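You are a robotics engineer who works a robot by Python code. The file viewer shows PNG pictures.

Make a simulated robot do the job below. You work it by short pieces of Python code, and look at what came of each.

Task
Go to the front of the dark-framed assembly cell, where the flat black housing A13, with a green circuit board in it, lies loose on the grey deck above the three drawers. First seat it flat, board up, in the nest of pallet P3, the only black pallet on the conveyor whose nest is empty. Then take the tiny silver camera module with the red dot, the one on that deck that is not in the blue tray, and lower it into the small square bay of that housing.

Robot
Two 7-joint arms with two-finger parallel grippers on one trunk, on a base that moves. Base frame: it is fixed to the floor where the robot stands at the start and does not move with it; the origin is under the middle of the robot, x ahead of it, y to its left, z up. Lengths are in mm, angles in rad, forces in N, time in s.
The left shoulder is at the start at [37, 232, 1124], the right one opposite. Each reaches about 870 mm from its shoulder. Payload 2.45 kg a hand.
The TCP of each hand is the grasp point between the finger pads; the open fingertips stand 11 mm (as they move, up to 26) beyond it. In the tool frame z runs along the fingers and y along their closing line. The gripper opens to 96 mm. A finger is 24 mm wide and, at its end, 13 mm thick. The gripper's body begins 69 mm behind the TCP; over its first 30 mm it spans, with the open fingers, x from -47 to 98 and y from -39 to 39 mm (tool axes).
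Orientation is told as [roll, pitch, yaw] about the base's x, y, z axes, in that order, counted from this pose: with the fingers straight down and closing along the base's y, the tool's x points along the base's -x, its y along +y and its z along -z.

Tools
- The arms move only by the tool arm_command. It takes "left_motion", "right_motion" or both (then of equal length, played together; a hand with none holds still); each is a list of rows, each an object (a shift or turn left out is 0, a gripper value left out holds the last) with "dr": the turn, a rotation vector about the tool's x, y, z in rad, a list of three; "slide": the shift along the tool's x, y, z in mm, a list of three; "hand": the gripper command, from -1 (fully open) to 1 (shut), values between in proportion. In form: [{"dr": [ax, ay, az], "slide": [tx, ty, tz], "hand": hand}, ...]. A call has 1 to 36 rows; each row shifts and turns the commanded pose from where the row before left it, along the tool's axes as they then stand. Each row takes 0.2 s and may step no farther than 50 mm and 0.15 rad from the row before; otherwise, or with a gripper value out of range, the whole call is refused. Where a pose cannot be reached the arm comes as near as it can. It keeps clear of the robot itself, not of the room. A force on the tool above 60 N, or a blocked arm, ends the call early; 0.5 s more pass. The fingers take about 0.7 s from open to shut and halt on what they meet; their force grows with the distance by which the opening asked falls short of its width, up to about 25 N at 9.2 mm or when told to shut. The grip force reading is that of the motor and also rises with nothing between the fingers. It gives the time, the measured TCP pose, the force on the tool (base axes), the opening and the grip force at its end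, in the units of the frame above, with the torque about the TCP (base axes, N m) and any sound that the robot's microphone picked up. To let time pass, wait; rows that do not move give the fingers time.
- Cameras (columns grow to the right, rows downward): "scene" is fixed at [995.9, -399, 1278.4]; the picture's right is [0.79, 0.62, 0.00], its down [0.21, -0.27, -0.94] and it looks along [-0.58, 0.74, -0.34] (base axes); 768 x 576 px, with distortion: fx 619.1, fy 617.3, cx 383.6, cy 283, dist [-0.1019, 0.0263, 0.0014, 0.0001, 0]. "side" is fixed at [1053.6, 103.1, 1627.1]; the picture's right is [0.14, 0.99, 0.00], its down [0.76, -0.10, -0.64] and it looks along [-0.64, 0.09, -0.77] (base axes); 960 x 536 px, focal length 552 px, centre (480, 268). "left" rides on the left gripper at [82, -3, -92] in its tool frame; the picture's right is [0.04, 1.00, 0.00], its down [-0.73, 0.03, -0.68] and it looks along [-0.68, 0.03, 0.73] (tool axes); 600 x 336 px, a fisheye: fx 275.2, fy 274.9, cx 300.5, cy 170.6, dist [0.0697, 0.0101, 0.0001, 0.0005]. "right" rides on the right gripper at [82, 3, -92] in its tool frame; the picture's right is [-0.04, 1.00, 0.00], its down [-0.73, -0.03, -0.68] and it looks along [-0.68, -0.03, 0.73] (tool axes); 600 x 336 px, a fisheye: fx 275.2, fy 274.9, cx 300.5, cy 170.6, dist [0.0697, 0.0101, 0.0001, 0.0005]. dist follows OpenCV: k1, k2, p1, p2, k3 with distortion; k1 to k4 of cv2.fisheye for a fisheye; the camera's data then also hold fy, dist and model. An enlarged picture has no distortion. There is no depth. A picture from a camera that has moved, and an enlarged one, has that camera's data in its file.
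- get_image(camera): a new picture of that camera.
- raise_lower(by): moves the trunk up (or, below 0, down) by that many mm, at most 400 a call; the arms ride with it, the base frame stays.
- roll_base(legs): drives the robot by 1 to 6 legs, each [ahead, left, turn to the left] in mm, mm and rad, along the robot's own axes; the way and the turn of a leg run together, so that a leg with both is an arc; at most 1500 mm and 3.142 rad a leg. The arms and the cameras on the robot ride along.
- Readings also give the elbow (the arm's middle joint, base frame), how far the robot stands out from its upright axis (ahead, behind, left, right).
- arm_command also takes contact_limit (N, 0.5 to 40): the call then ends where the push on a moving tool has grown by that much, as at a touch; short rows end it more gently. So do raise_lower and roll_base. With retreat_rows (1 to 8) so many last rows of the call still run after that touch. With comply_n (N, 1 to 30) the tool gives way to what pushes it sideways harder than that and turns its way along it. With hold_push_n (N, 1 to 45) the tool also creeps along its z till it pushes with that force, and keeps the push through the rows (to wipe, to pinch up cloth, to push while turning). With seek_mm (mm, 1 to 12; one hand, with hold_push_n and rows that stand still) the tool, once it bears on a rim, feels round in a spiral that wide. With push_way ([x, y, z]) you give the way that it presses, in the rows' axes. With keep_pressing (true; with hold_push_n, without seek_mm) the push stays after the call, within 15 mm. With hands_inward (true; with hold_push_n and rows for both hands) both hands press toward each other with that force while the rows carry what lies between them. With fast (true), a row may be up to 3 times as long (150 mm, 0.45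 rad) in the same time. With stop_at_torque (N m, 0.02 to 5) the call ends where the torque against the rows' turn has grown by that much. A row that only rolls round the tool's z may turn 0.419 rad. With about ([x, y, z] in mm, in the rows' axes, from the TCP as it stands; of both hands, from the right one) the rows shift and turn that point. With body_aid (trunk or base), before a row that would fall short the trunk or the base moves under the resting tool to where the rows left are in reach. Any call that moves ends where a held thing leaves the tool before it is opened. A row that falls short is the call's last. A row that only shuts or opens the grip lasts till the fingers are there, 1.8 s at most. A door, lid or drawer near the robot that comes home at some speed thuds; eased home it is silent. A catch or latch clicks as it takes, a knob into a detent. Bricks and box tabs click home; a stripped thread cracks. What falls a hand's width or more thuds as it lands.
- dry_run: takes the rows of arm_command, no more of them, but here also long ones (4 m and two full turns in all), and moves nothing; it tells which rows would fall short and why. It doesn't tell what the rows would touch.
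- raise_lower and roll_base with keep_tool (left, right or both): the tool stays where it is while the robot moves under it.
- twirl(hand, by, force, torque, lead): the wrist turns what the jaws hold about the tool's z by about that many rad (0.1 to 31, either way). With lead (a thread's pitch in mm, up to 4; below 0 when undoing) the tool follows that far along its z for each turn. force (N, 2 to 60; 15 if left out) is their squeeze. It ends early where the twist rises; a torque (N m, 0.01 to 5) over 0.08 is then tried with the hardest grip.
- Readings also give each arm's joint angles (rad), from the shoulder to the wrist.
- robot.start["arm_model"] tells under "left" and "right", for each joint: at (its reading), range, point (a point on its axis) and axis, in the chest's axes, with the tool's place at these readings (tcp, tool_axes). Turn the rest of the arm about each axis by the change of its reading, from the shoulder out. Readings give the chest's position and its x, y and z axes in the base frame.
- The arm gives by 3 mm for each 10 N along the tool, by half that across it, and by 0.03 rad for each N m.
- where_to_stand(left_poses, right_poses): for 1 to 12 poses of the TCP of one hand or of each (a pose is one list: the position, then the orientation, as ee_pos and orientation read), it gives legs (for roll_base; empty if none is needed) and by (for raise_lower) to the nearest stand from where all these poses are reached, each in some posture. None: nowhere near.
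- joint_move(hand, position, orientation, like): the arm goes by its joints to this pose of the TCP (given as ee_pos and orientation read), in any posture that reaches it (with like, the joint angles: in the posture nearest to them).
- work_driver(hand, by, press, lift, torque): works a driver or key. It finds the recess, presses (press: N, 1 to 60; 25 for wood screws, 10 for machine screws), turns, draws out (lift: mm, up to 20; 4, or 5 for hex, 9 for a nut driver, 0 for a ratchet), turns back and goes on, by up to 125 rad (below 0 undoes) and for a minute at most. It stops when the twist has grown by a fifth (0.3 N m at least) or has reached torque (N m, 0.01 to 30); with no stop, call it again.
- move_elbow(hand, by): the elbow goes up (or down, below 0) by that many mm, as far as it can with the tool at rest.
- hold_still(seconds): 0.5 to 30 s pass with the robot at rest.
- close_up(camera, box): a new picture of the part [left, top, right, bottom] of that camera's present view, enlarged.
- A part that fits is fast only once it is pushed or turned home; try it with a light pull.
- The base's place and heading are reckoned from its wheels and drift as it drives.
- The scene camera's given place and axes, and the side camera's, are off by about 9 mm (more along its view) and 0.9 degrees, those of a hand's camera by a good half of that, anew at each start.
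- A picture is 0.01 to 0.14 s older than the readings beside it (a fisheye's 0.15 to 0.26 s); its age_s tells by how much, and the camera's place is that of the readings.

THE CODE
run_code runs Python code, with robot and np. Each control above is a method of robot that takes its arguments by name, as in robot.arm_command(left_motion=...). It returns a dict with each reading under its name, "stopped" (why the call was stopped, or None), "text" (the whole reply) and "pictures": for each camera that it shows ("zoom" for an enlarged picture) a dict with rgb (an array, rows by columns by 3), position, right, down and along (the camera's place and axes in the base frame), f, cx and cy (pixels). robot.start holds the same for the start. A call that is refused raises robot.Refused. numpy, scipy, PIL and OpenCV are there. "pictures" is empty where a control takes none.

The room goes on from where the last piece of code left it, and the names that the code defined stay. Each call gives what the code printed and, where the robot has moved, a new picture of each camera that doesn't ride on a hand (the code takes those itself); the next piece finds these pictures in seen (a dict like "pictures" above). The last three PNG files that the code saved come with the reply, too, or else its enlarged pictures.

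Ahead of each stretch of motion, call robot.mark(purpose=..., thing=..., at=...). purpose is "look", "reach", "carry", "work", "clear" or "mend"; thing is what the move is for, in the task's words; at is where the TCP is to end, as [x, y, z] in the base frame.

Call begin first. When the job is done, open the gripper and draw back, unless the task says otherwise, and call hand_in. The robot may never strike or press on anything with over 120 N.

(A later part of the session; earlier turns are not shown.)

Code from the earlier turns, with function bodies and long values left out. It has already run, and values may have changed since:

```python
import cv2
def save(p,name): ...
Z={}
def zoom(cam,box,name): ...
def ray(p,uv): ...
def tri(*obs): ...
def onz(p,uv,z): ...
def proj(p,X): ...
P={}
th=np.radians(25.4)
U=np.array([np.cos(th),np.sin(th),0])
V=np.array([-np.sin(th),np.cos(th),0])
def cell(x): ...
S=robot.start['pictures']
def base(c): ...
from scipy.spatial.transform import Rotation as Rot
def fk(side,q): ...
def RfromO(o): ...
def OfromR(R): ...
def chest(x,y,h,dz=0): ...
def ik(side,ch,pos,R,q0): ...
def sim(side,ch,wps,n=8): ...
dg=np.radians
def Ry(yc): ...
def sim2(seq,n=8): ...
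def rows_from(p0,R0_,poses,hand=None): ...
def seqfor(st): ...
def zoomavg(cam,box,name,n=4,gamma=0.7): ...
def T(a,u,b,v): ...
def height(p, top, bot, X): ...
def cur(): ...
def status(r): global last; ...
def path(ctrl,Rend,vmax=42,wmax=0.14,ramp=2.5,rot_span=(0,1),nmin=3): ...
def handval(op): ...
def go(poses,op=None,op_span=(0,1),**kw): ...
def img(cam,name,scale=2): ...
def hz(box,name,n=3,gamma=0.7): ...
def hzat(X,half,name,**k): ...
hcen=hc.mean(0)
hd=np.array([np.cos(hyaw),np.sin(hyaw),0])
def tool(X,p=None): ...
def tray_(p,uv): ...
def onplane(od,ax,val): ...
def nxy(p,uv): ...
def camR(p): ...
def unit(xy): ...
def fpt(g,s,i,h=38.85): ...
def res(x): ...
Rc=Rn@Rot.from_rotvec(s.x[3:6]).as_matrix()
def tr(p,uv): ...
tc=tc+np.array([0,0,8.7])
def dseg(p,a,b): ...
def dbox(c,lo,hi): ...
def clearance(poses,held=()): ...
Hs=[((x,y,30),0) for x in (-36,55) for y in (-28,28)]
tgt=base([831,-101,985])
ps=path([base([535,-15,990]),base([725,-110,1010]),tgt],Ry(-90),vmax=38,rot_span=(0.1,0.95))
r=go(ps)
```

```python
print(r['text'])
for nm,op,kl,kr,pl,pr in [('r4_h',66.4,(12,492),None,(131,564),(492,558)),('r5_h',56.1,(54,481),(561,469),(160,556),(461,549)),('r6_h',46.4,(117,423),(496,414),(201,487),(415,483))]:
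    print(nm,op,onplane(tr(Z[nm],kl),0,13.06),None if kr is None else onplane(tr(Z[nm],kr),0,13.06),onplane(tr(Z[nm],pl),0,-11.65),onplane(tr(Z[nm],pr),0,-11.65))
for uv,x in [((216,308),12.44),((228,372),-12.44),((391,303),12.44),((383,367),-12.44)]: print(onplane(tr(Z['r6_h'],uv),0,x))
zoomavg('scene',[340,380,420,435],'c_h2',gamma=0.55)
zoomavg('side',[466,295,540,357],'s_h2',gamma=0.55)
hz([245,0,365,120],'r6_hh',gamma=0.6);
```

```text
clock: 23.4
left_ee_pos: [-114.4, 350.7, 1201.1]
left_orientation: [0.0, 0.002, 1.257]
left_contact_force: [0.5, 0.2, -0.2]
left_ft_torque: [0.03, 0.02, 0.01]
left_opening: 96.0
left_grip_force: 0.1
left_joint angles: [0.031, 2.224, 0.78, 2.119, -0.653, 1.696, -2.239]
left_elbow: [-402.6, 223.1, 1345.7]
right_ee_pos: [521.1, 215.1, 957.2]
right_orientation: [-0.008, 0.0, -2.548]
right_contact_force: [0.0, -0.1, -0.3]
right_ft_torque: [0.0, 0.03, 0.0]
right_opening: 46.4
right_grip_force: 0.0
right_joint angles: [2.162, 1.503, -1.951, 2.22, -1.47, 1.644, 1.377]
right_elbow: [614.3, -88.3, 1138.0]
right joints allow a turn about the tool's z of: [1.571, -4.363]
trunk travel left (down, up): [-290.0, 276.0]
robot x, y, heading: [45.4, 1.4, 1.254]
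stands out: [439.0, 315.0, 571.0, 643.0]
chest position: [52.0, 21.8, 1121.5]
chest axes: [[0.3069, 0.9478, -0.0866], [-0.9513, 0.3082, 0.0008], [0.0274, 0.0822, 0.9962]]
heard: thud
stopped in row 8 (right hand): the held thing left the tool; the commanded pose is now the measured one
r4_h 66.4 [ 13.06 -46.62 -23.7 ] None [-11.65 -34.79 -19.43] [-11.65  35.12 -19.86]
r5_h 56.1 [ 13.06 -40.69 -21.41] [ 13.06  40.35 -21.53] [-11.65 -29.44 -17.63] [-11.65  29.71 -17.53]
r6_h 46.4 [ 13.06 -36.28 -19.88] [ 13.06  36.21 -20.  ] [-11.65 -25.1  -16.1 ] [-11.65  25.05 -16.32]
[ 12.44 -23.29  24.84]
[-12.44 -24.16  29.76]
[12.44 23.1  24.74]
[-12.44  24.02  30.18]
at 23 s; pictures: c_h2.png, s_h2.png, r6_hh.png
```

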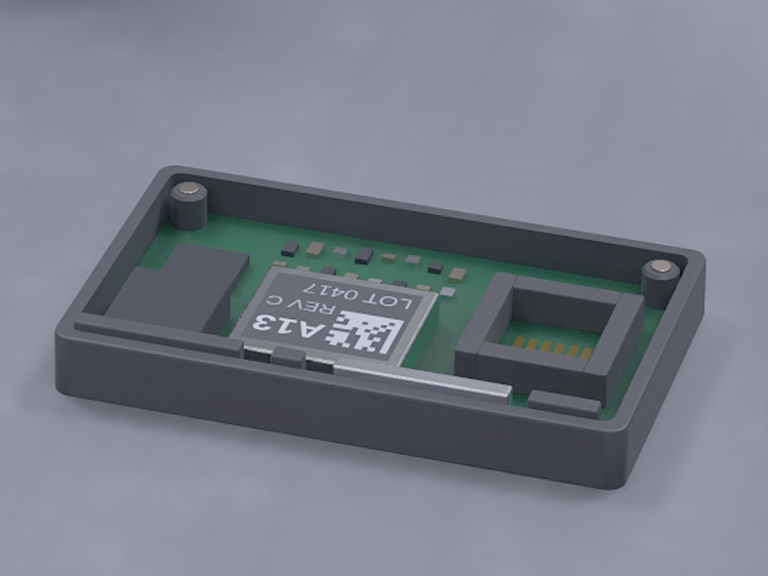

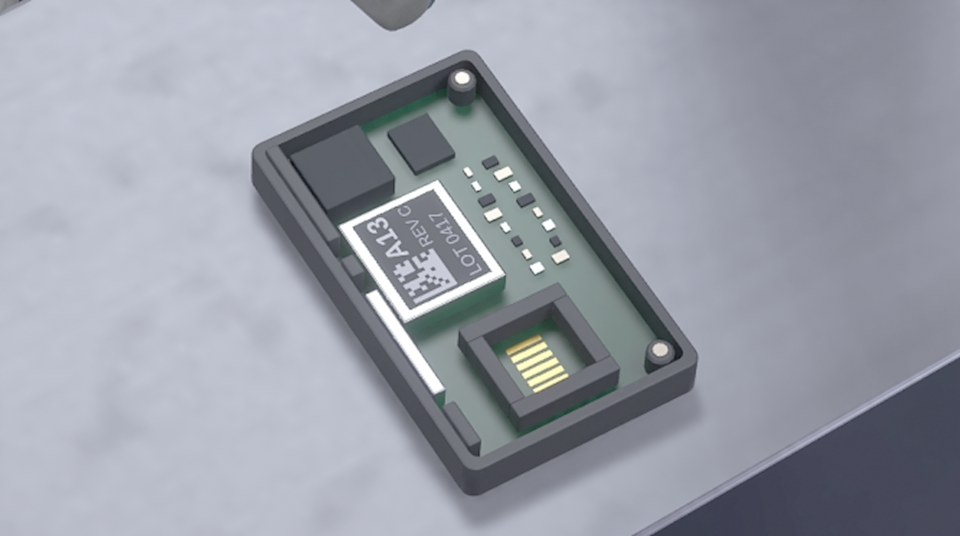

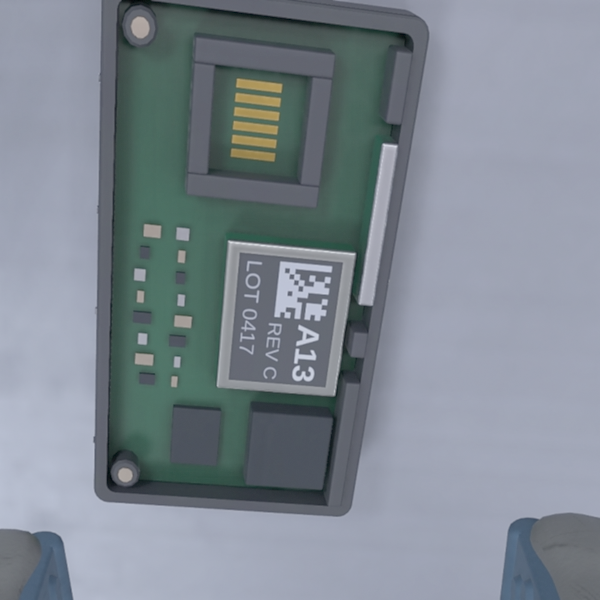

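```python
zoomavg('side',[470,250,540,302],'s_f2',gamma=0.55)
hz([205,95,275,165],'r6_fl',gamma=0.5);hz([335,90,405,160],'r6_fr',gamma=0.5);
```

```text
at 23 s; pictures: s_f2.png, r6_fl.png, r6_fr.png
```

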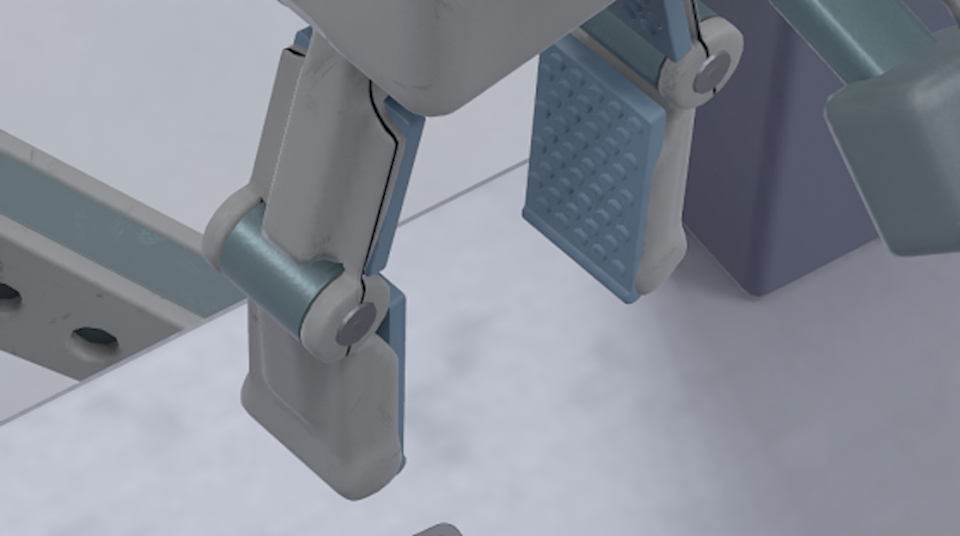

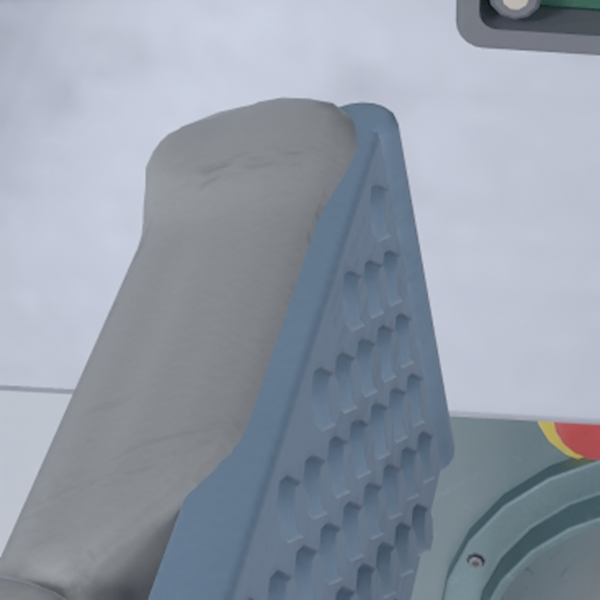

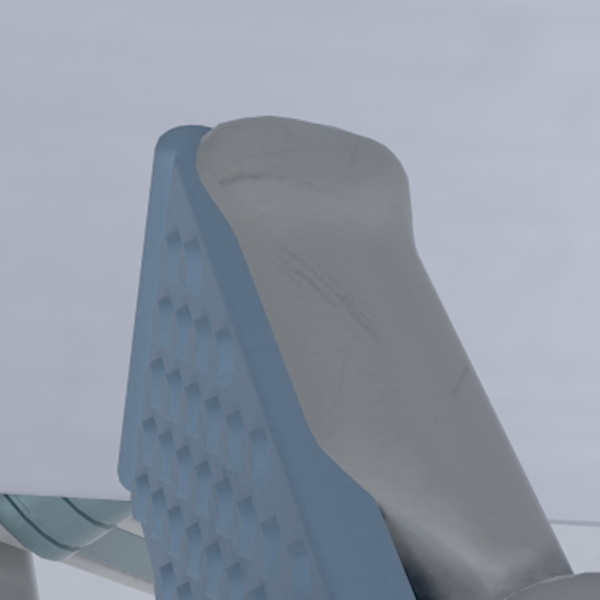

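```python
b1=T('s_h2',(462,78),'c_h2',(189,188));b2=T('s_h2',(660,350),'c_h2',(660,266));print(b1,b2,np.linalg.norm(b2-b1))
ob1,ob2=P['h_boss1'],P['h_boss2']
a0=np.arctan2(*(ob2-ob1)[[1,0]]);a1=np.arctan2(*(b2-b1)[[1,0]]);print(np.degrees([a0,a1]))
hcen2=(b1+b2)/2+Rot.from_euler('z',a1-a0).apply(hcen-(ob1+ob2)/2);print(hcen2,hcen2-hcen)
# where the middle lay in the robot's reckoning at the first grip
q=np.array([onplane(tr(Z['r5_h'],uv),2,21.2) for uv in [(130,137),(208,490),(409,486),(465,120),(300,109.5),(310,496.5),(173,157),(230,484)]]);print(q)
mid_old=np.array([492.2,225.7,812.3])+hd*(q[4,0]+q[5,0])/2
print('by fixed cams',mid_old+hcen2-hcen)
p0,R0_=cur()
q=np.array([onplane((p0+R0_@tr(Z['r6_hh'],uv)[0],R0_@tr(Z['r6_hh'],uv)[1]),2,791) for uv in [(139,27),(125,474)]]);print(q,np.linalg.norm(q[0]-q[1]),np.degrees(np.arctan2(*(q[0]-q[1])[[1,0]])))
print('by hand cam',q.mean(0)+Rot.from_euler('z',a1-a0).apply(hcen-(ob1+ob2)/2))
```

```text
[456.14 225.67 797.17] [528.09 255.04 795.26] 77.73592860200742
[ 5.   22.21]
[501.47 220.26 797.75] [ 6.84 -5.06  0.31]
[[ 52.56 -28.47  21.2 ]
 [-32.26 -27.91  21.2 ]
 [-32.6   27.64  21.2 ]
 [ 53.22  27.91  21.2 ]
 [ 55.56   0.47  21.2 ]
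 [-35.81   0.29  21.2 ]
 [ 49.34 -21.77  21.2 ]
 [-30.15 -21.54  21.2 ]]
by fixed cams [508.89 221.47 812.61]
[[536.01 256.32 791.  ]
 [457.92 219.12 791.  ]] 86.5032678878013 25.472889949719352
by hand cam [506.32 217.63 792.53]
at 23 s; pictures: none, as the robot has not moved
```

```python
r=robot.get_image(camera='right');print(r['text'][:600]);p=r['pictures']['right'];print({a:b for a,b in p.items() if a!='rgb'})
for nm,uvs in (('r6_hh',[(139,27),(125,474)]),('r6_h',[(247,110),(241,285)])):
    print({a:b for a,b in Z[nm].items() if a in('f','cx','cy','position')})
    print([unit(nxy(Z[nm],uv)).round(4) for uv in uvs],[onz(Z[nm],uv,797) for uv in uvs])
print(p0,R0_,tc,Rc)
img('right','r6b');
```

```text
taken
{'position': array([ 590.4,  258.6, 1049.1]), 'right': array([ 0.53, -0.85, -0.01]), 'down': array([-0.62, -0.39,  0.68]), 'along': array([-0.58, -0.35, -0.73]), 'f': 275.2, 'cx': 300.5, 'cy': 170.6, 'fy': 274.9, 'dist': array([0.07, 0.01, 0.  , 0.  ]), 'model': 'fisheye', 'age_s': 0.218}
{'position': array([ 590.4,  258.6, 1049.1]), 'f': 1162.8, 'cx': 277.8, 'cy': 815.9}
[array([-0.1 , -0.56,  0.82]), array([-0.13, -0.28,  0.95])] [array([544.  , 261.46, 797.  ]), array([464.67, 224.51, 797.  ])]
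{'position': array([ 590.4,  258.6, 1049.1]), 'f': 451.8, 'cx': 300.9, 'cy': 416.9}
[array([-0.1 , -0.56,  0.82]), array([-0.13, -0.28,  0.95])] [array([544.14, 261.52, 797.  ]), array([463.96, 224.51, 797.  ])]
[521.1 215.1 957.2] [[ 0.83  0.56 -0.  ]
 [ 0.56 -0.83  0.01]
 [ 0.   -0.01 -1.  ]] [ 71.79   0.85 -83.3 ] [[-0.03 -0.74 -0.68]
 [ 1.   -0.02 -0.02]
 [-0.   -0.68  0.74]]
at 23 s; pictures: r6b.png
```

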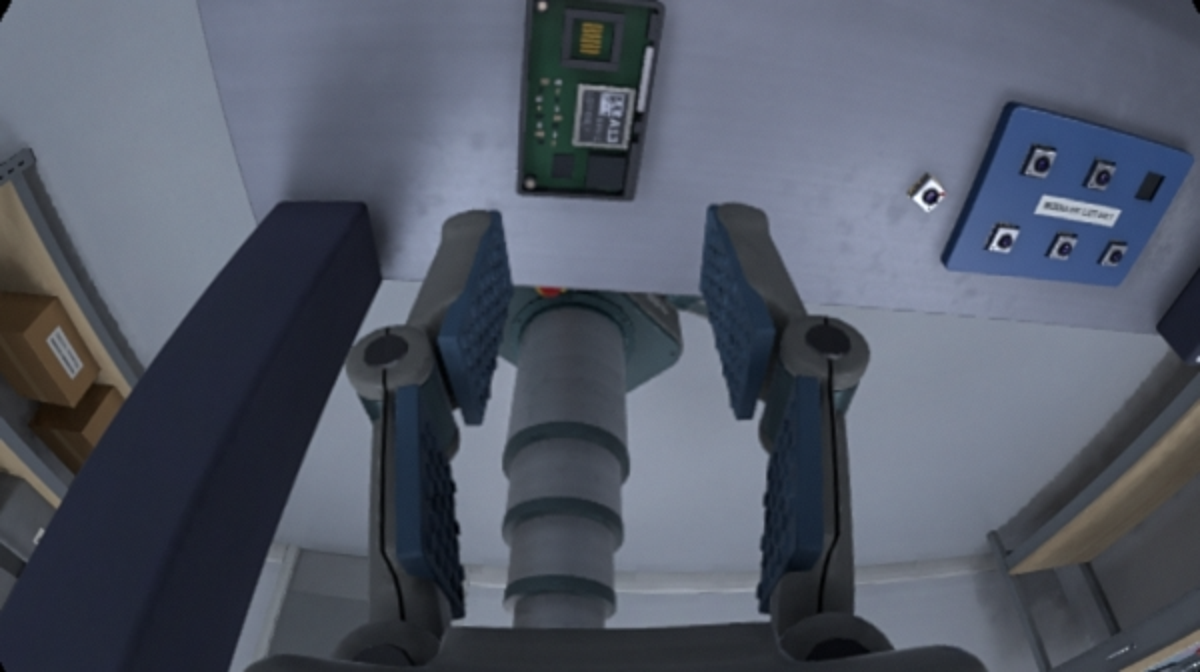

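```python
zoomavg('scene',[350,215,480,350],'c_f2',gamma=0.55)
r=robot.dry_run(right_motion=[{}]);print({k:v for k,v in r.items() if k!='pictures'})
off=hcen-np.array([mid_old[0],mid_old[1],812.3-18.3])
for s_ in (1,-1):
    X=p0+R0_@np.array([13.06,s_*36.25,-20])+off;print(proj(Z['s_f2'],X),proj(Z['c_f2'],X))
for s_ in (1,-1):
    X=np.array([492.2,226.3,811.8])+Z['r4_h']['R']@np.array([13.06,s_*46.6,-23.7])+off;print('before',proj(Z['s_g2'],X),proj(Z['c_g2'],X))
```

```text
{'stopped': None, 'text': 'every row is in reach', 'every row is in reach': ''}
[342.33 335.41] [283.34 383.56]
[696.15  81.95] [296.67 300.45]
before [324.38 265.82] [228.81 244.76]
before [669.15 202.39] [529.57  24.47]
at 23 s; pictures: scene, side, c_f2.png
```

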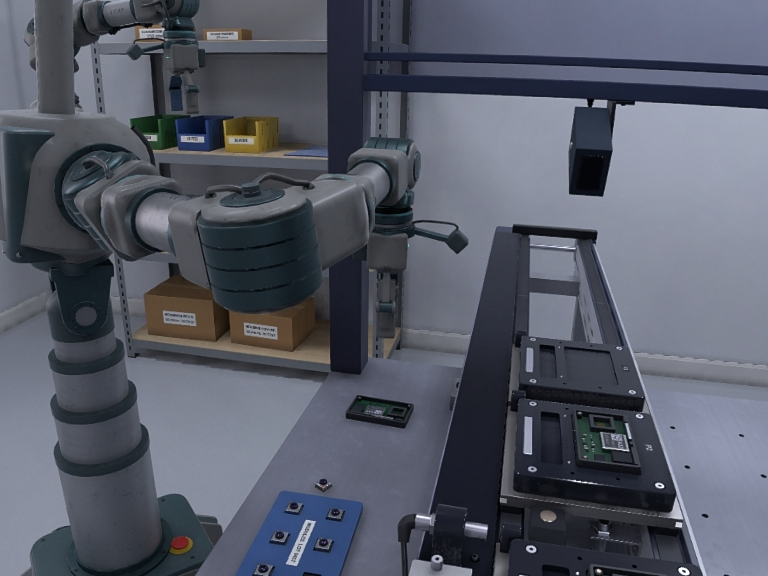

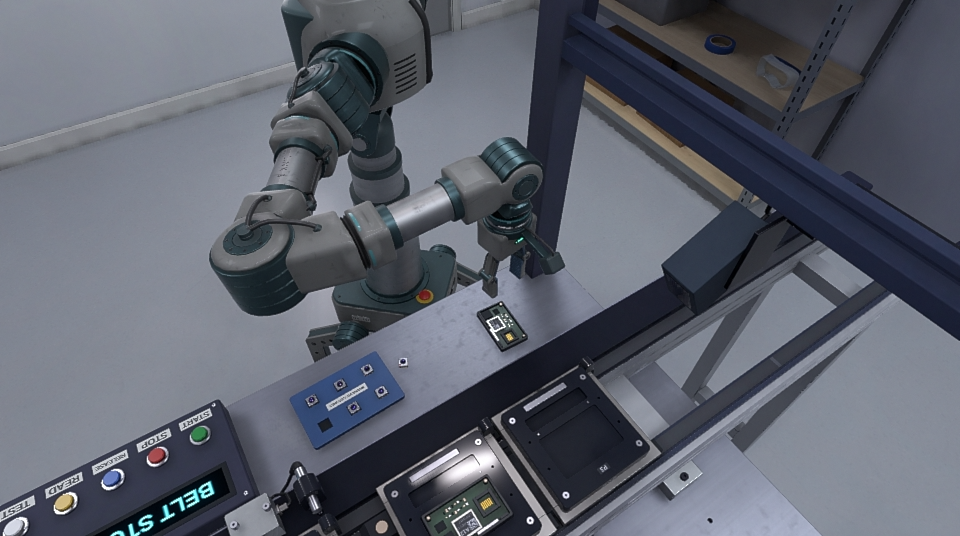

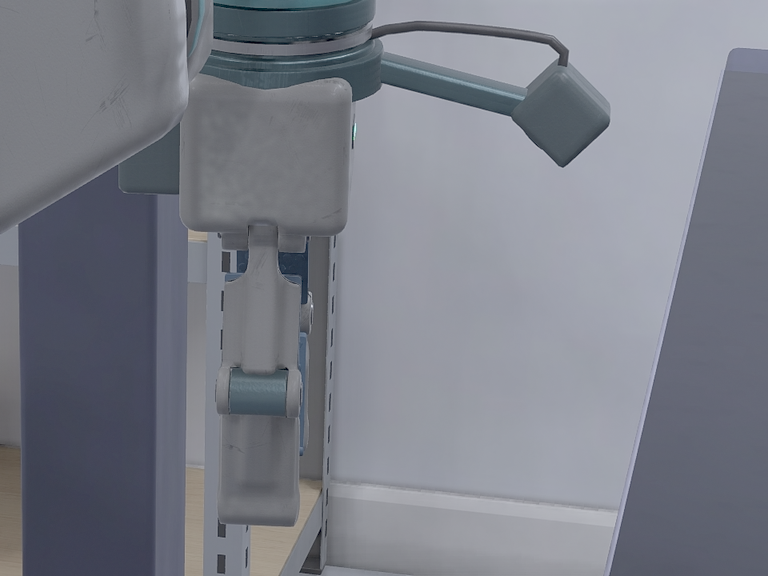

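```python
def onv(p,uv,v):
    o,d=ray(p,uv);return cell(o+d*(v-o@V)/(d@V))
ct=onv(Z['c_f2'],(610,112),-25);print('camera tip',ct,'rail',[cell(onz(S['scene'],(456,396),z)) for z in (900,911,925)])
yaw2=dg(22.0);hd2=np.array([np.cos(yaw2),np.sin(yaw2),0])
tgt=np.array([508.6,221.4,816.]);gap=cell(onz(S['scene'],(456,396),905))[0]-(ct[0]+cell(tgt)[0]-cell(cur()[0])[0]);print('gap',gap)
if gap>8:
    robot.mark(purpose='mend',thing='housing A13',at=tgt.tolist())
    r=go(path([tgt+[0,0,70]-3*U,tgt],RfromO([0,0,yaw2-np.pi]),vmax=24,rot_span=(0,0.8)),op=66,op_span=(0,0.5))
    hz([170,0,430,200],'r7_h',gamma=0.6)
    zoomavg('scene',[335,365,425,432],'c_g4',gamma=0.6)
    zoomavg('side',[462,275,545,355],'s_g4',gamma=0.6)
```

```text
camera tip [ 666.1   -25.   1062.06] rail [array([ 669.54, -135.39,  900.  ]), array([ 671.25, -154.35,  911.  ]), array([ 673.43, -178.48,  925.  ])]
gap 12.805885254846089
t 25.6 stopped None | pos [510.6 221.9 816. ] cell [556.42 -18.56 816.  ] rpy [   0.34    0.06 -158.08] yawc -183.48 F [0.3, 0.3, 1.1] T [-0.03, 0.0, 0.01] open 66.8 grip 0.1
   q [1.84, 1.417, -2.094, 2.192, -1.756, 1.283, 1.669] elbow [ 536.45 -318.93 1117.8 ] chest [52.1, 21.9, 1121.5]
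at 26 s; pictures: scene, side, r7_h.png, c_g4.png, s_g4.png
```

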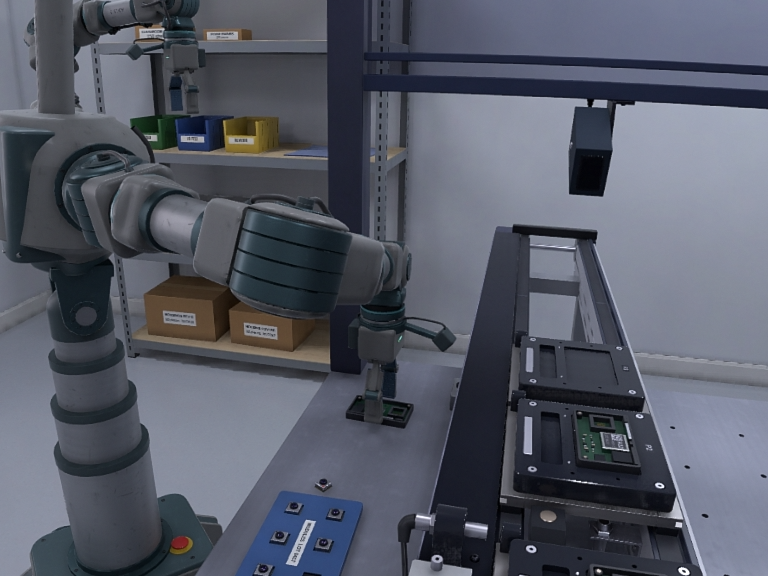

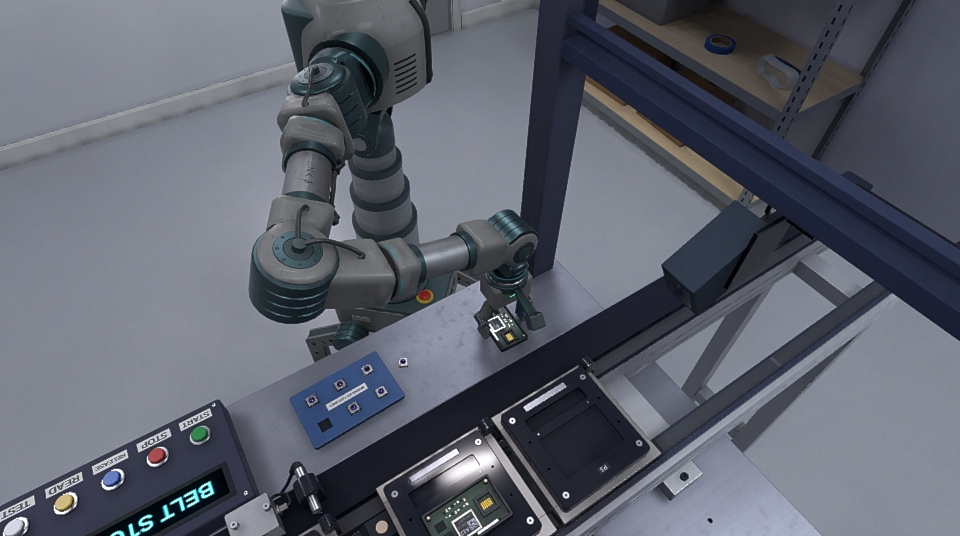

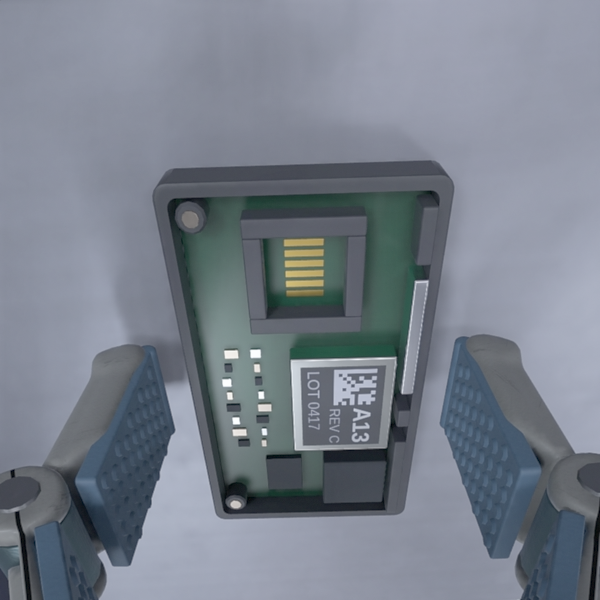

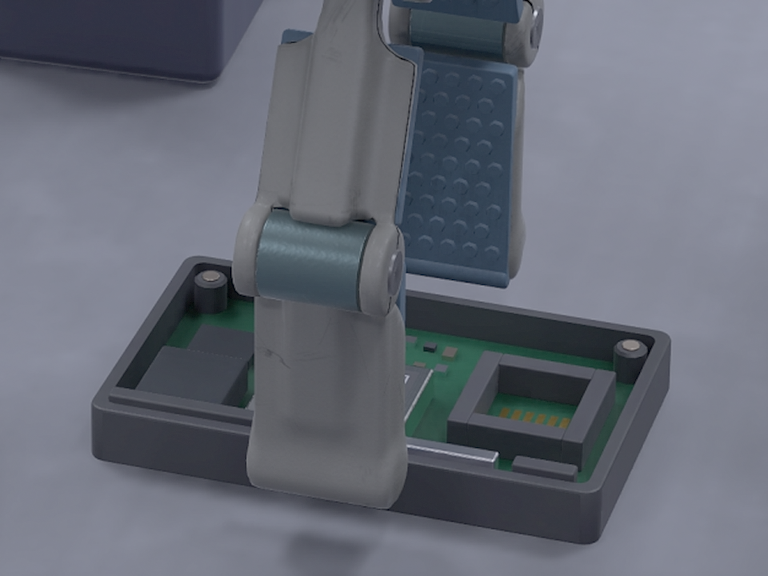

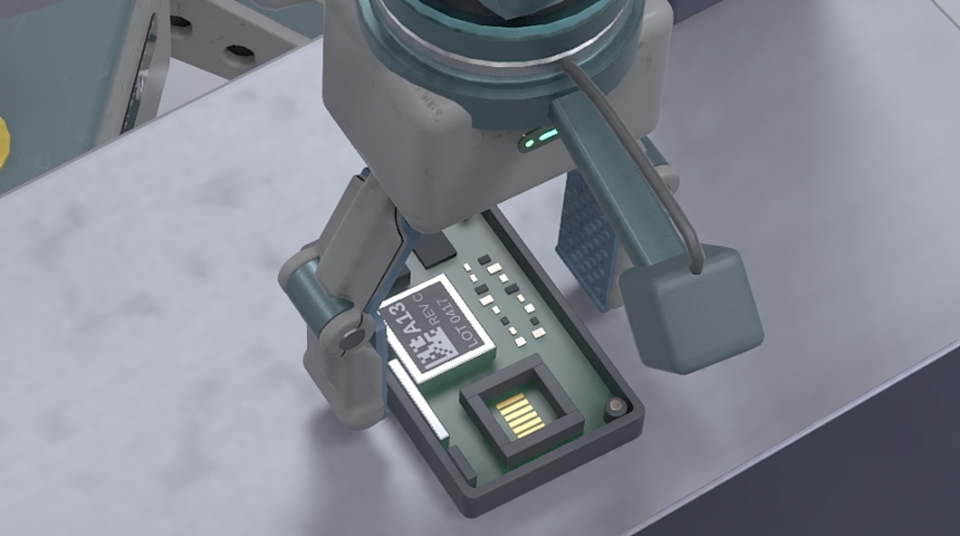

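```python
print('tip',T('c_g4',(508,288),'s_g4',(606,311)),'boss',T('c_g4',(630,346),'s_g4',(616,405)),'bay',T('c_g4',(483,352),'s_g4',(537,353)),'rim',T('c_g4',(670,334),'s_g4',(645,411)))
for z in (23,25,27):
    print(z,np.array([onplane(tr(Z['r7_h'],uv),2,z) for uv in [(152.5,200),(215,511),(405,508),(454.5,190),(300,179),(310,517),(190,217),(235,503)]])[:,:2].ravel())
# rim's far outer edge: plane through it from each camera
def line3(pa,a1,a2,pb,b1_,b2_):
    o,d1=ray(pa,a1);_,d2=ray(pa,a2);ob,e1=ray(pb,b1_);_,e2=ray(pb,b2_);n=np.cross(e1,e2)
    return [o+d*((ob-o)@n)/(d@n) for d in (d1,d2)]
print(line3(Z['c_g4'],(420,293.5),(655,329),Z['s_g4'],(499,209),(641,401)))
print('h',height(Z['c_h2'],(400,398),(397,460),hcen2))
```

```text
tip [498.36 258.2  794.88] boss [528.09 255.07 795.18] bay [509.3  237.08 795.61] rim [531.36 262.32 795.48]
23 [ 42.05 -27.32 -42.8  -27.66 -43.42  27.89  41.98  28.38  44.71   0.11 -46.37   0.11  38.85 -20.89 -39.61 -21.41]
25 [ 41.49 -27.85 -44.95 -28.19 -45.59  28.4   41.41  28.9   44.2    0.1  -48.59   0.09  38.23 -21.3  -41.71 -21.83]
27 [ 40.93 -28.38 -47.11 -28.73 -47.75  28.91  40.85  29.42  43.69   0.09 -50.82   0.08  37.61 -21.71 -43.8  -22.25]
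[array([488.82, 247.36, 793.98]), array([528.97, 263.32, 794.07])]
h 10.951988266104351
at 26 s; pictures: none, as the robot has not moved
```

```python
p0,R0_=cur();tgt=p0+R0_@np.array([-1.8,0,7.0])
robot.mark(purpose='mend',thing='housing A13',at=tgt.tolist())
r=robot.arm_command(right_motion=[{'slide':[-1.2,0.1,4]},{'slide':[-0.6,0,3],'hand':handval(62)},{'hand':handval(50)},{}]);status(r)
hz([170,0,430,200],'r8_h',gamma=0.6);zoomavg('scene',[340,380,420,432],'c_g5',gamma=0.55)
robot.mark(purpose='carry',thing='housing A13',at=(tgt+[0,0,10]).tolist())
r=robot.arm_command(right_motion=[{'slide':[0,0,-2.5]},{'slide':[0,0,-5]},{'slide':[0,0,-2.5]},{},{}]);status(r)
hz([170,0,430,200],'r9_h',gamma=0.6);zoomavg('scene',[340,380,420,432],'c_g6',gamma=0.55);
```

```text
t 27.1 stopped None | pos [509.  221.1 809.1] cell [554.64 -18.6  809.1 ] rpy [   0.11    0.11 -157.91] yawc -183.31 F [0.4, -0.7, 1.1] T [-0.07, 0.13, 0.0] open 55.9 grip 14.6
   q [1.822, 1.415, -2.1, 2.192, -1.768, 1.262, 1.674] elbow [ 535.83 -321.41 1121.3 ] chest [52.0, 22.0, 1121.5]
t 28.2 stopped None | pos [507.9 221.8 818.6] cell [553.94 -17.5  818.6 ] rpy [   0.      0.17 -157.96] yawc -183.36 F [0.0, -0.1, -0.8] T [-0.02, 0.03, -0.03] open 55.9 grip 14.9
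   q [1.89, 1.421, -2.14, 2.203, -1.749, 1.279, 1.672] elbow [ 532.68 -322.45 1122.5 ] chest [52.0, 21.9, 1121.8]
at 28 s; pictures: scene, side, c_g5.png, r9_h.png, c_g6.png
```

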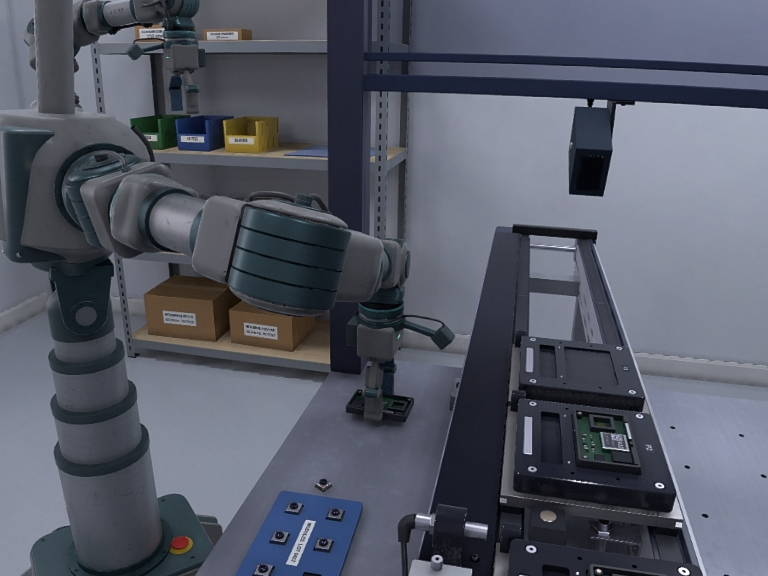

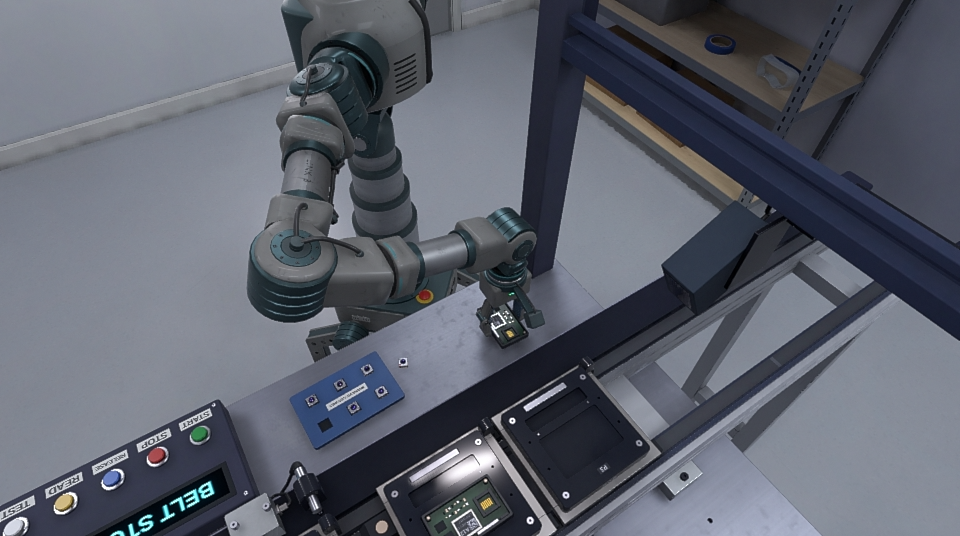

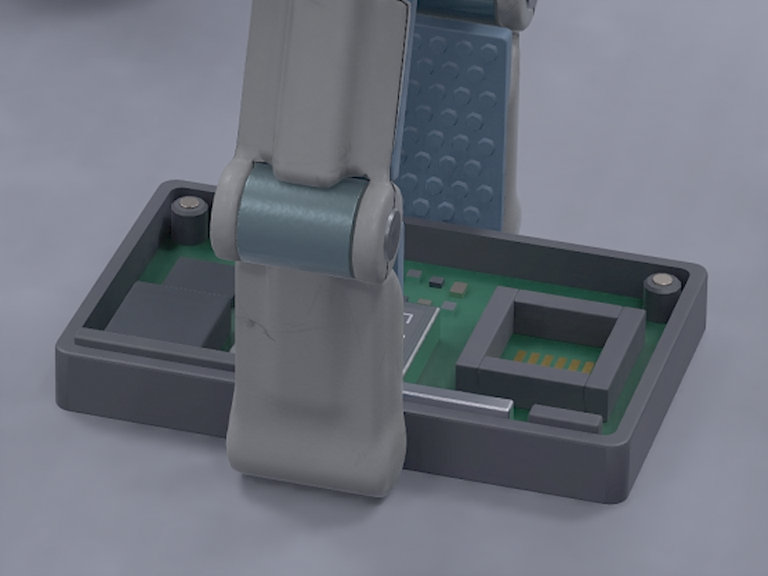

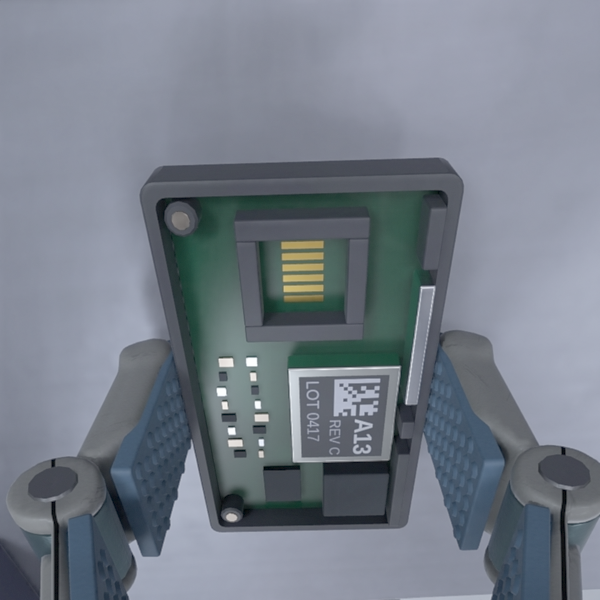

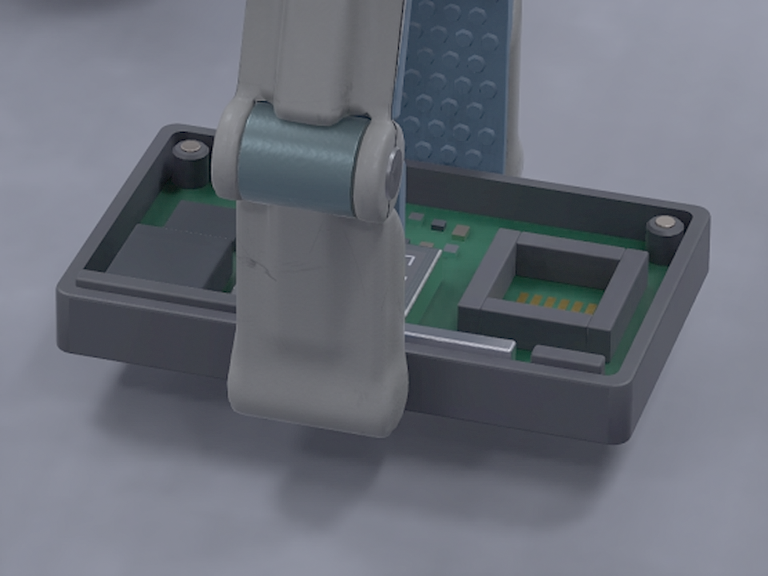

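```python
def shift(a,b,c,h=22):
    A=cv2.cvtColor(np.float32(Z[a]['rgb']),cv2.COLOR_RGB2GRAY);B=cv2.cvtColor(np.float32(Z[b]['rgb']),cv2.COLOR_RGB2GRAY)
    p1,st,_=cv2.calcOpticalFlowPyrLK(np.uint8(A),np.uint8(B),np.float32([[c]]),None,winSize=(2*h+1,2*h+1),maxLevel=2);return p1.ravel()-c
cs=[(181,218),(232,516),(303,270),(355,410),(52,482),(563,469)]
print(np.array([shift('r8_h','r9_h',c) for c in cs]).ravel())
r=robot.hold_still(seconds=1.0);status(r)
hz([170,0,430,200],'r10_h',gamma=0.6)
print(np.array([shift('r9_h','r10_h',c) for c in cs]).ravel())
```

```text
[ 0.04  0.07  0.04 -0.1   0.    0.04 -0.02  0.04  0.1   0.01 -0.1   0.09]
t 29.2 stopped None | pos [507.9 221.8 818.4] cell [553.94 -17.5  818.4 ] rpy [   0.11    0.17 -157.91] yawc -183.31 F [1.1, 0.1, -0.2] T [0.0, 0.0, 0.02] open 55.9 grip 15.4
   q [1.89, 1.421, -2.14, 2.203, -1.749, 1.279, 1.672] elbow [ 532.68 -322.45 1122.5 ] chest [52.1, 21.9, 1121.8]
[-0.   -0.06  0.02 -0.   -0.01 -0.04  0.   -0.04  0.01 -0.01 -0.   -0.  ]
at 29 s; pictures: scene, side, r10_h.png
```

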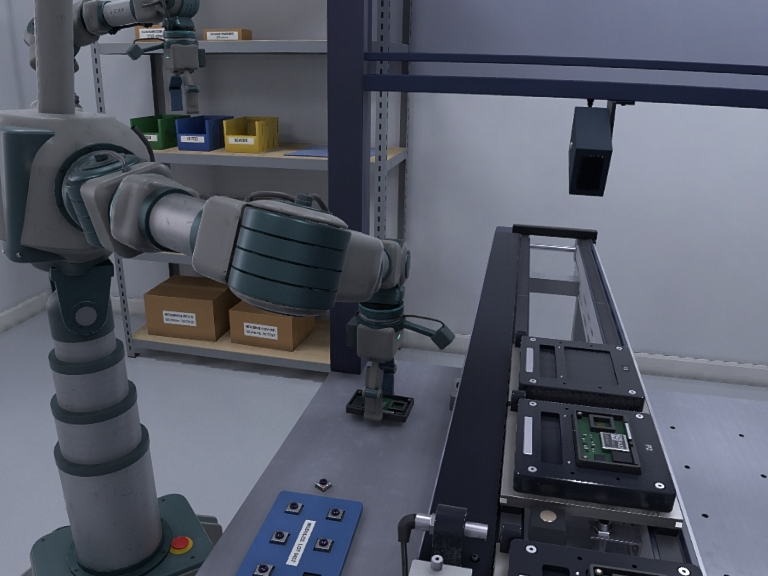

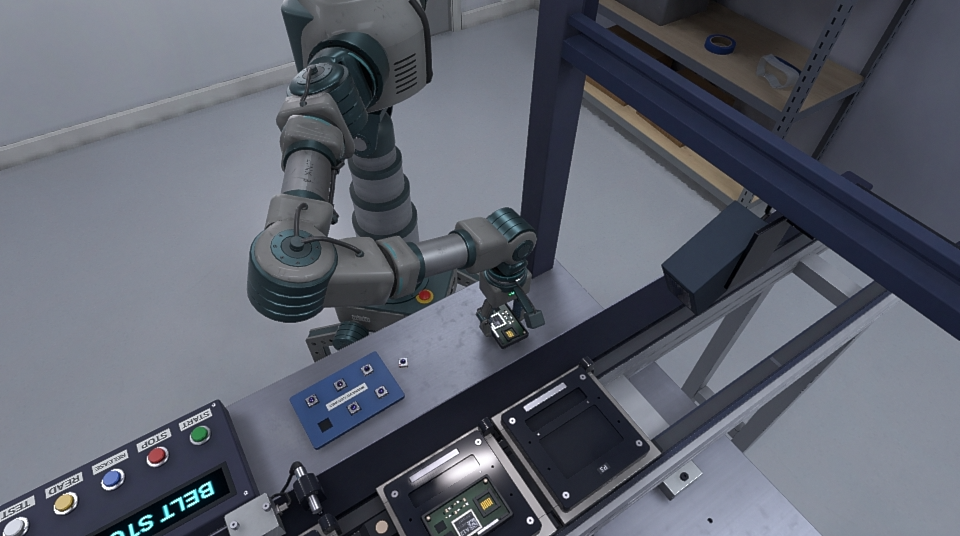

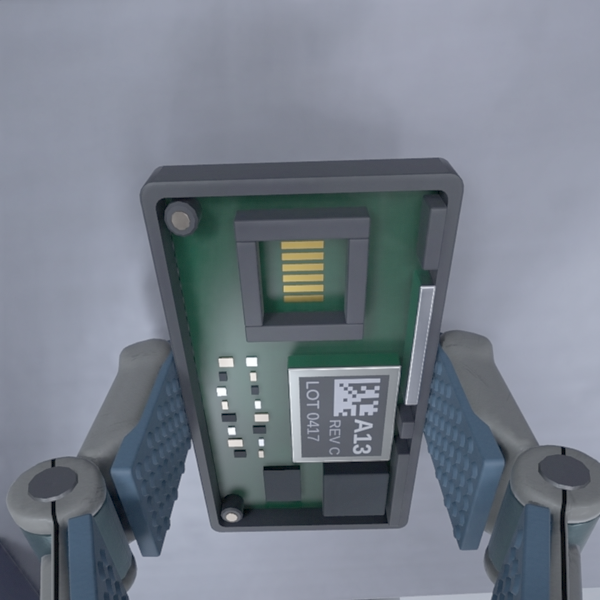

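```python
Hs=[((x,y,26),0) for x in (-45,45) for y in (-28,28)]
tgt=base([830,-91,978])
ps=path([base([545,-25,990]),base([735,-105,1005]),tgt],Ry(-90),vmax=19,ramp=4,rot_span=(0.1,0.95))
c=clearance(ps,Hs);print(len(ps),c,robot.dry_run(right_motion=rows_from(*cur(),ps))['text'])
if c['reader']>25:
    robot.mark(purpose='carry',thing='housing A13',at=tgt.tolist())
    r=go(ps)
    hz([170,0,430,200],'r11_h',gamma=0.5)
    print(np.array([shift('r10_h','r11_h',c) for c in cs]).ravel())
    zoomavg('scene',[510,300,655,410],'c_n2',gamma=0.5)
    zoomavg('side',[490,350,670,520],'s_n2',gamma=0.5);
```

```text
27 {'reader': 33, 'guard': 4, 'pallets': 0, 'post': 75} every row is in reach
t 35.6 stopped None | pos [789.7 273.5 978.6] cell [830.68 -91.67 978.6 ] rpy [  0.     0.17 -64.97] yawc -90.37 F [0.5, 0.0, -0.5] T [0.0, -0.04, -0.02] open 55.9 grip 14.6
   q [2.03, 1.222, -1.92, 1.086, -1.461, 1.628, -0.906] elbow [ 558.24 -262.09 1164.2 ] chest [52.7, 22.1, 1122.0]
[-248.02  -32.45  -74.72  106.61    0.24    9.98    0.1    -0.38   -0.23   -0.1    -0.05    0.13]
at 36 s; pictures: scene, side, r11_h.png, c_n2.png, s_n2.png
```

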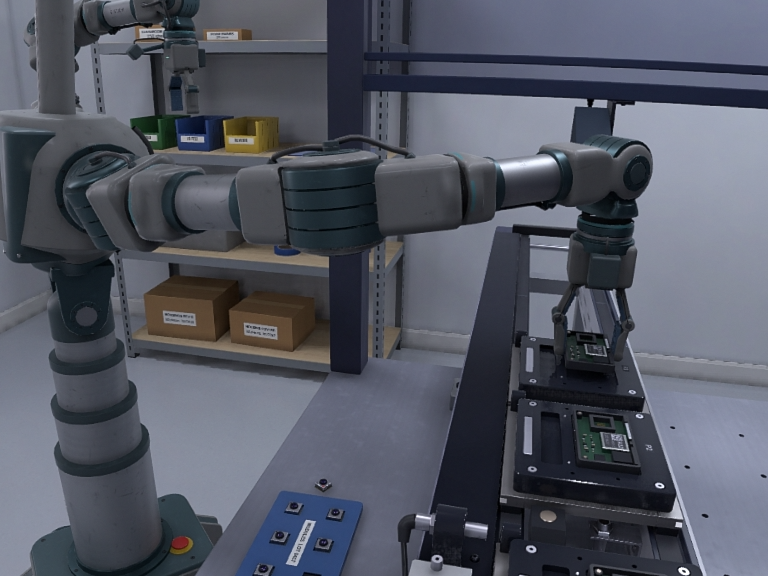

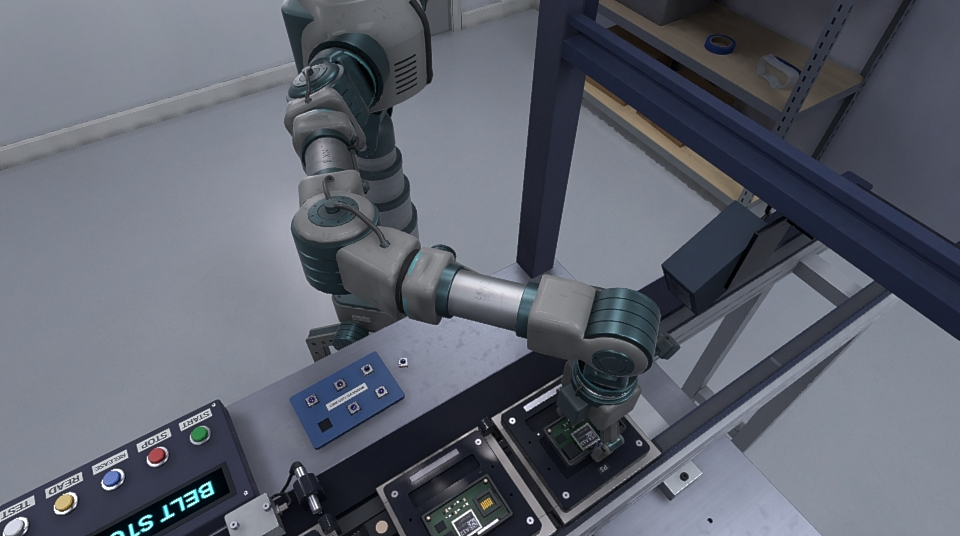

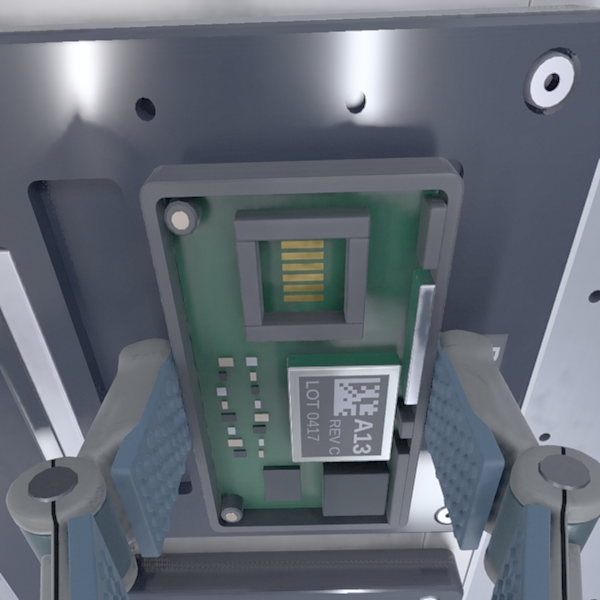

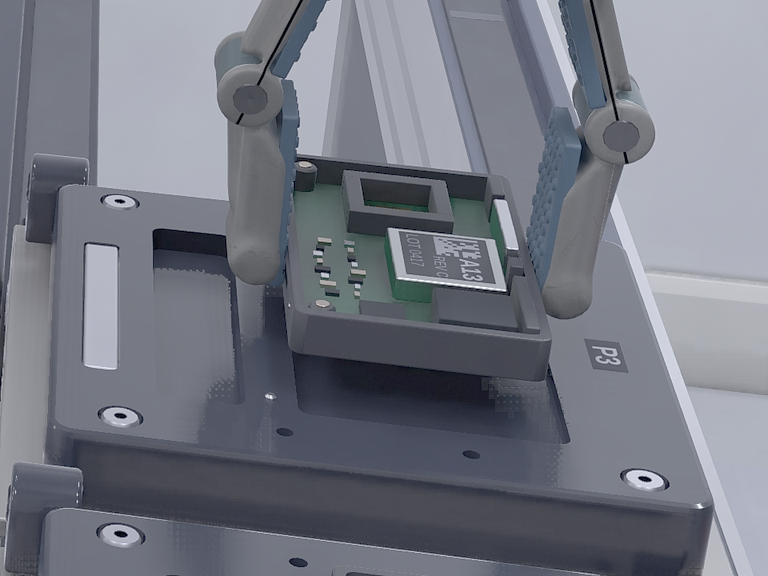

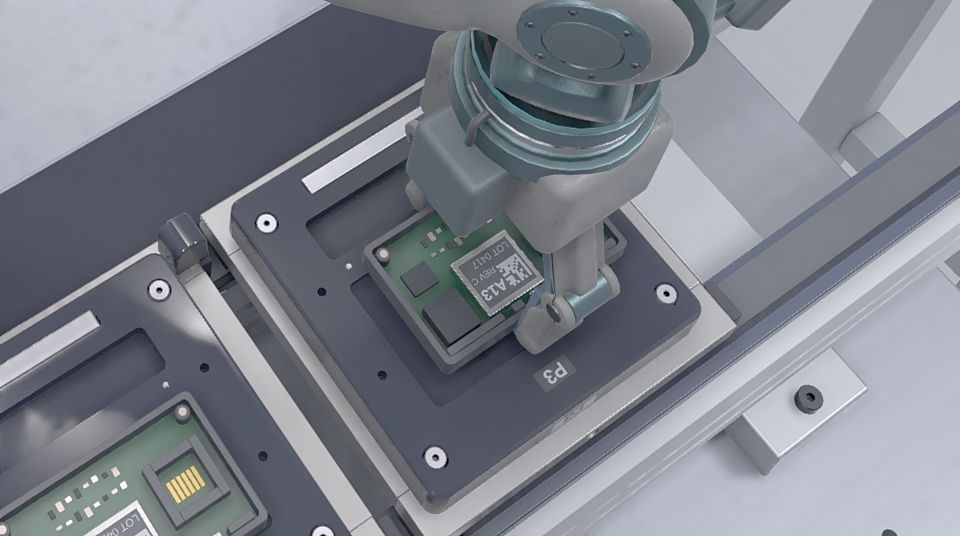

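```python
N=np.array([T('s_n1',u,'c_n1',v) for u,v in [((526,171),(279,239)),((349,285),(298,413)),((439,408),(571,445)),((620,282),(523,264))]])
print('nest',np.array([cell(a) for a in N]))
PF={k:T('s_n1',u,'c_n1',v) for k,(u,v) in dict(s1=((488.5,85),(119.5,201.5)),s2=((266.5,222.7),(120,415.5)),s3=((435.3,457.5),(644.5,479)),s4=((666.8,293.7),(571.5,249.5)),h1=((539,151),(262.5,220.5)),h2=((602.5,226),(424.5,238)),h3=((322,292),(285,432)),h4=((382,375),(471,454.5)),b1=((506,165),(256,244)),b2=((349,266),(270,396))).items()}
for k in PF: print(k,cell(PF[k]))
for k,(u,v) in dict(boss=((383,255),(323,304)),sh1=((452,266),(393,279)),sh2=((503,230),(386,228)),sh3=((544,278),(496,239)),sh4=((491,316),(506,291)),c1=((447,368),(552,341)),c2=((363,250),(303,313)),c3=((629,240),(507,175))).items():
    print(k,cell(T('s_n2',u,'c_n2',v)))
img('right','r11');hz([110,0,300,110],'r11_a',gamma=0.5);hz([290,0,480,110],'r11_b',gamma=0.5);
```

```text
nest [[ 796.09  -41.75  935.04]
 [ 795.51 -136.87  937.13]
 [ 853.69 -136.87  935.89]
 [ 854.48  -41.42  934.08]]
s1 [756.51 -29.16 936.01]
s2 [ 756.29 -150.37  939.39]
s3 [ 867.28 -149.94  936.31]
s4 [868.05 -27.98 932.85]
h1 [792.31 -30.91 934.9 ]
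h2 [832.22 -30.59 933.72]
h3 [ 792.1  -148.2   938.11]
h4 [ 831.55 -148.    937.01]
b1 [789.89 -47.72 936.04]
b2 [ 789.5  -132.39  938.34]
boss [ 799.33 -124.78  958.51]
sh1 [ 816.79 -103.22  955.77]
sh2 [816.86 -76.5  956.39]
sh3 [841.5  -75.95 955.99]
sh4 [ 841.25 -103.42  955.58]
c1 [ 847.84 -131.6   957.8 ]
c2 [ 794.08 -130.66  959.02]
c3 [848.25 -36.2  955.43]
at 36 s; pictures: r11.png, r11_a.png, r11_b.png
```

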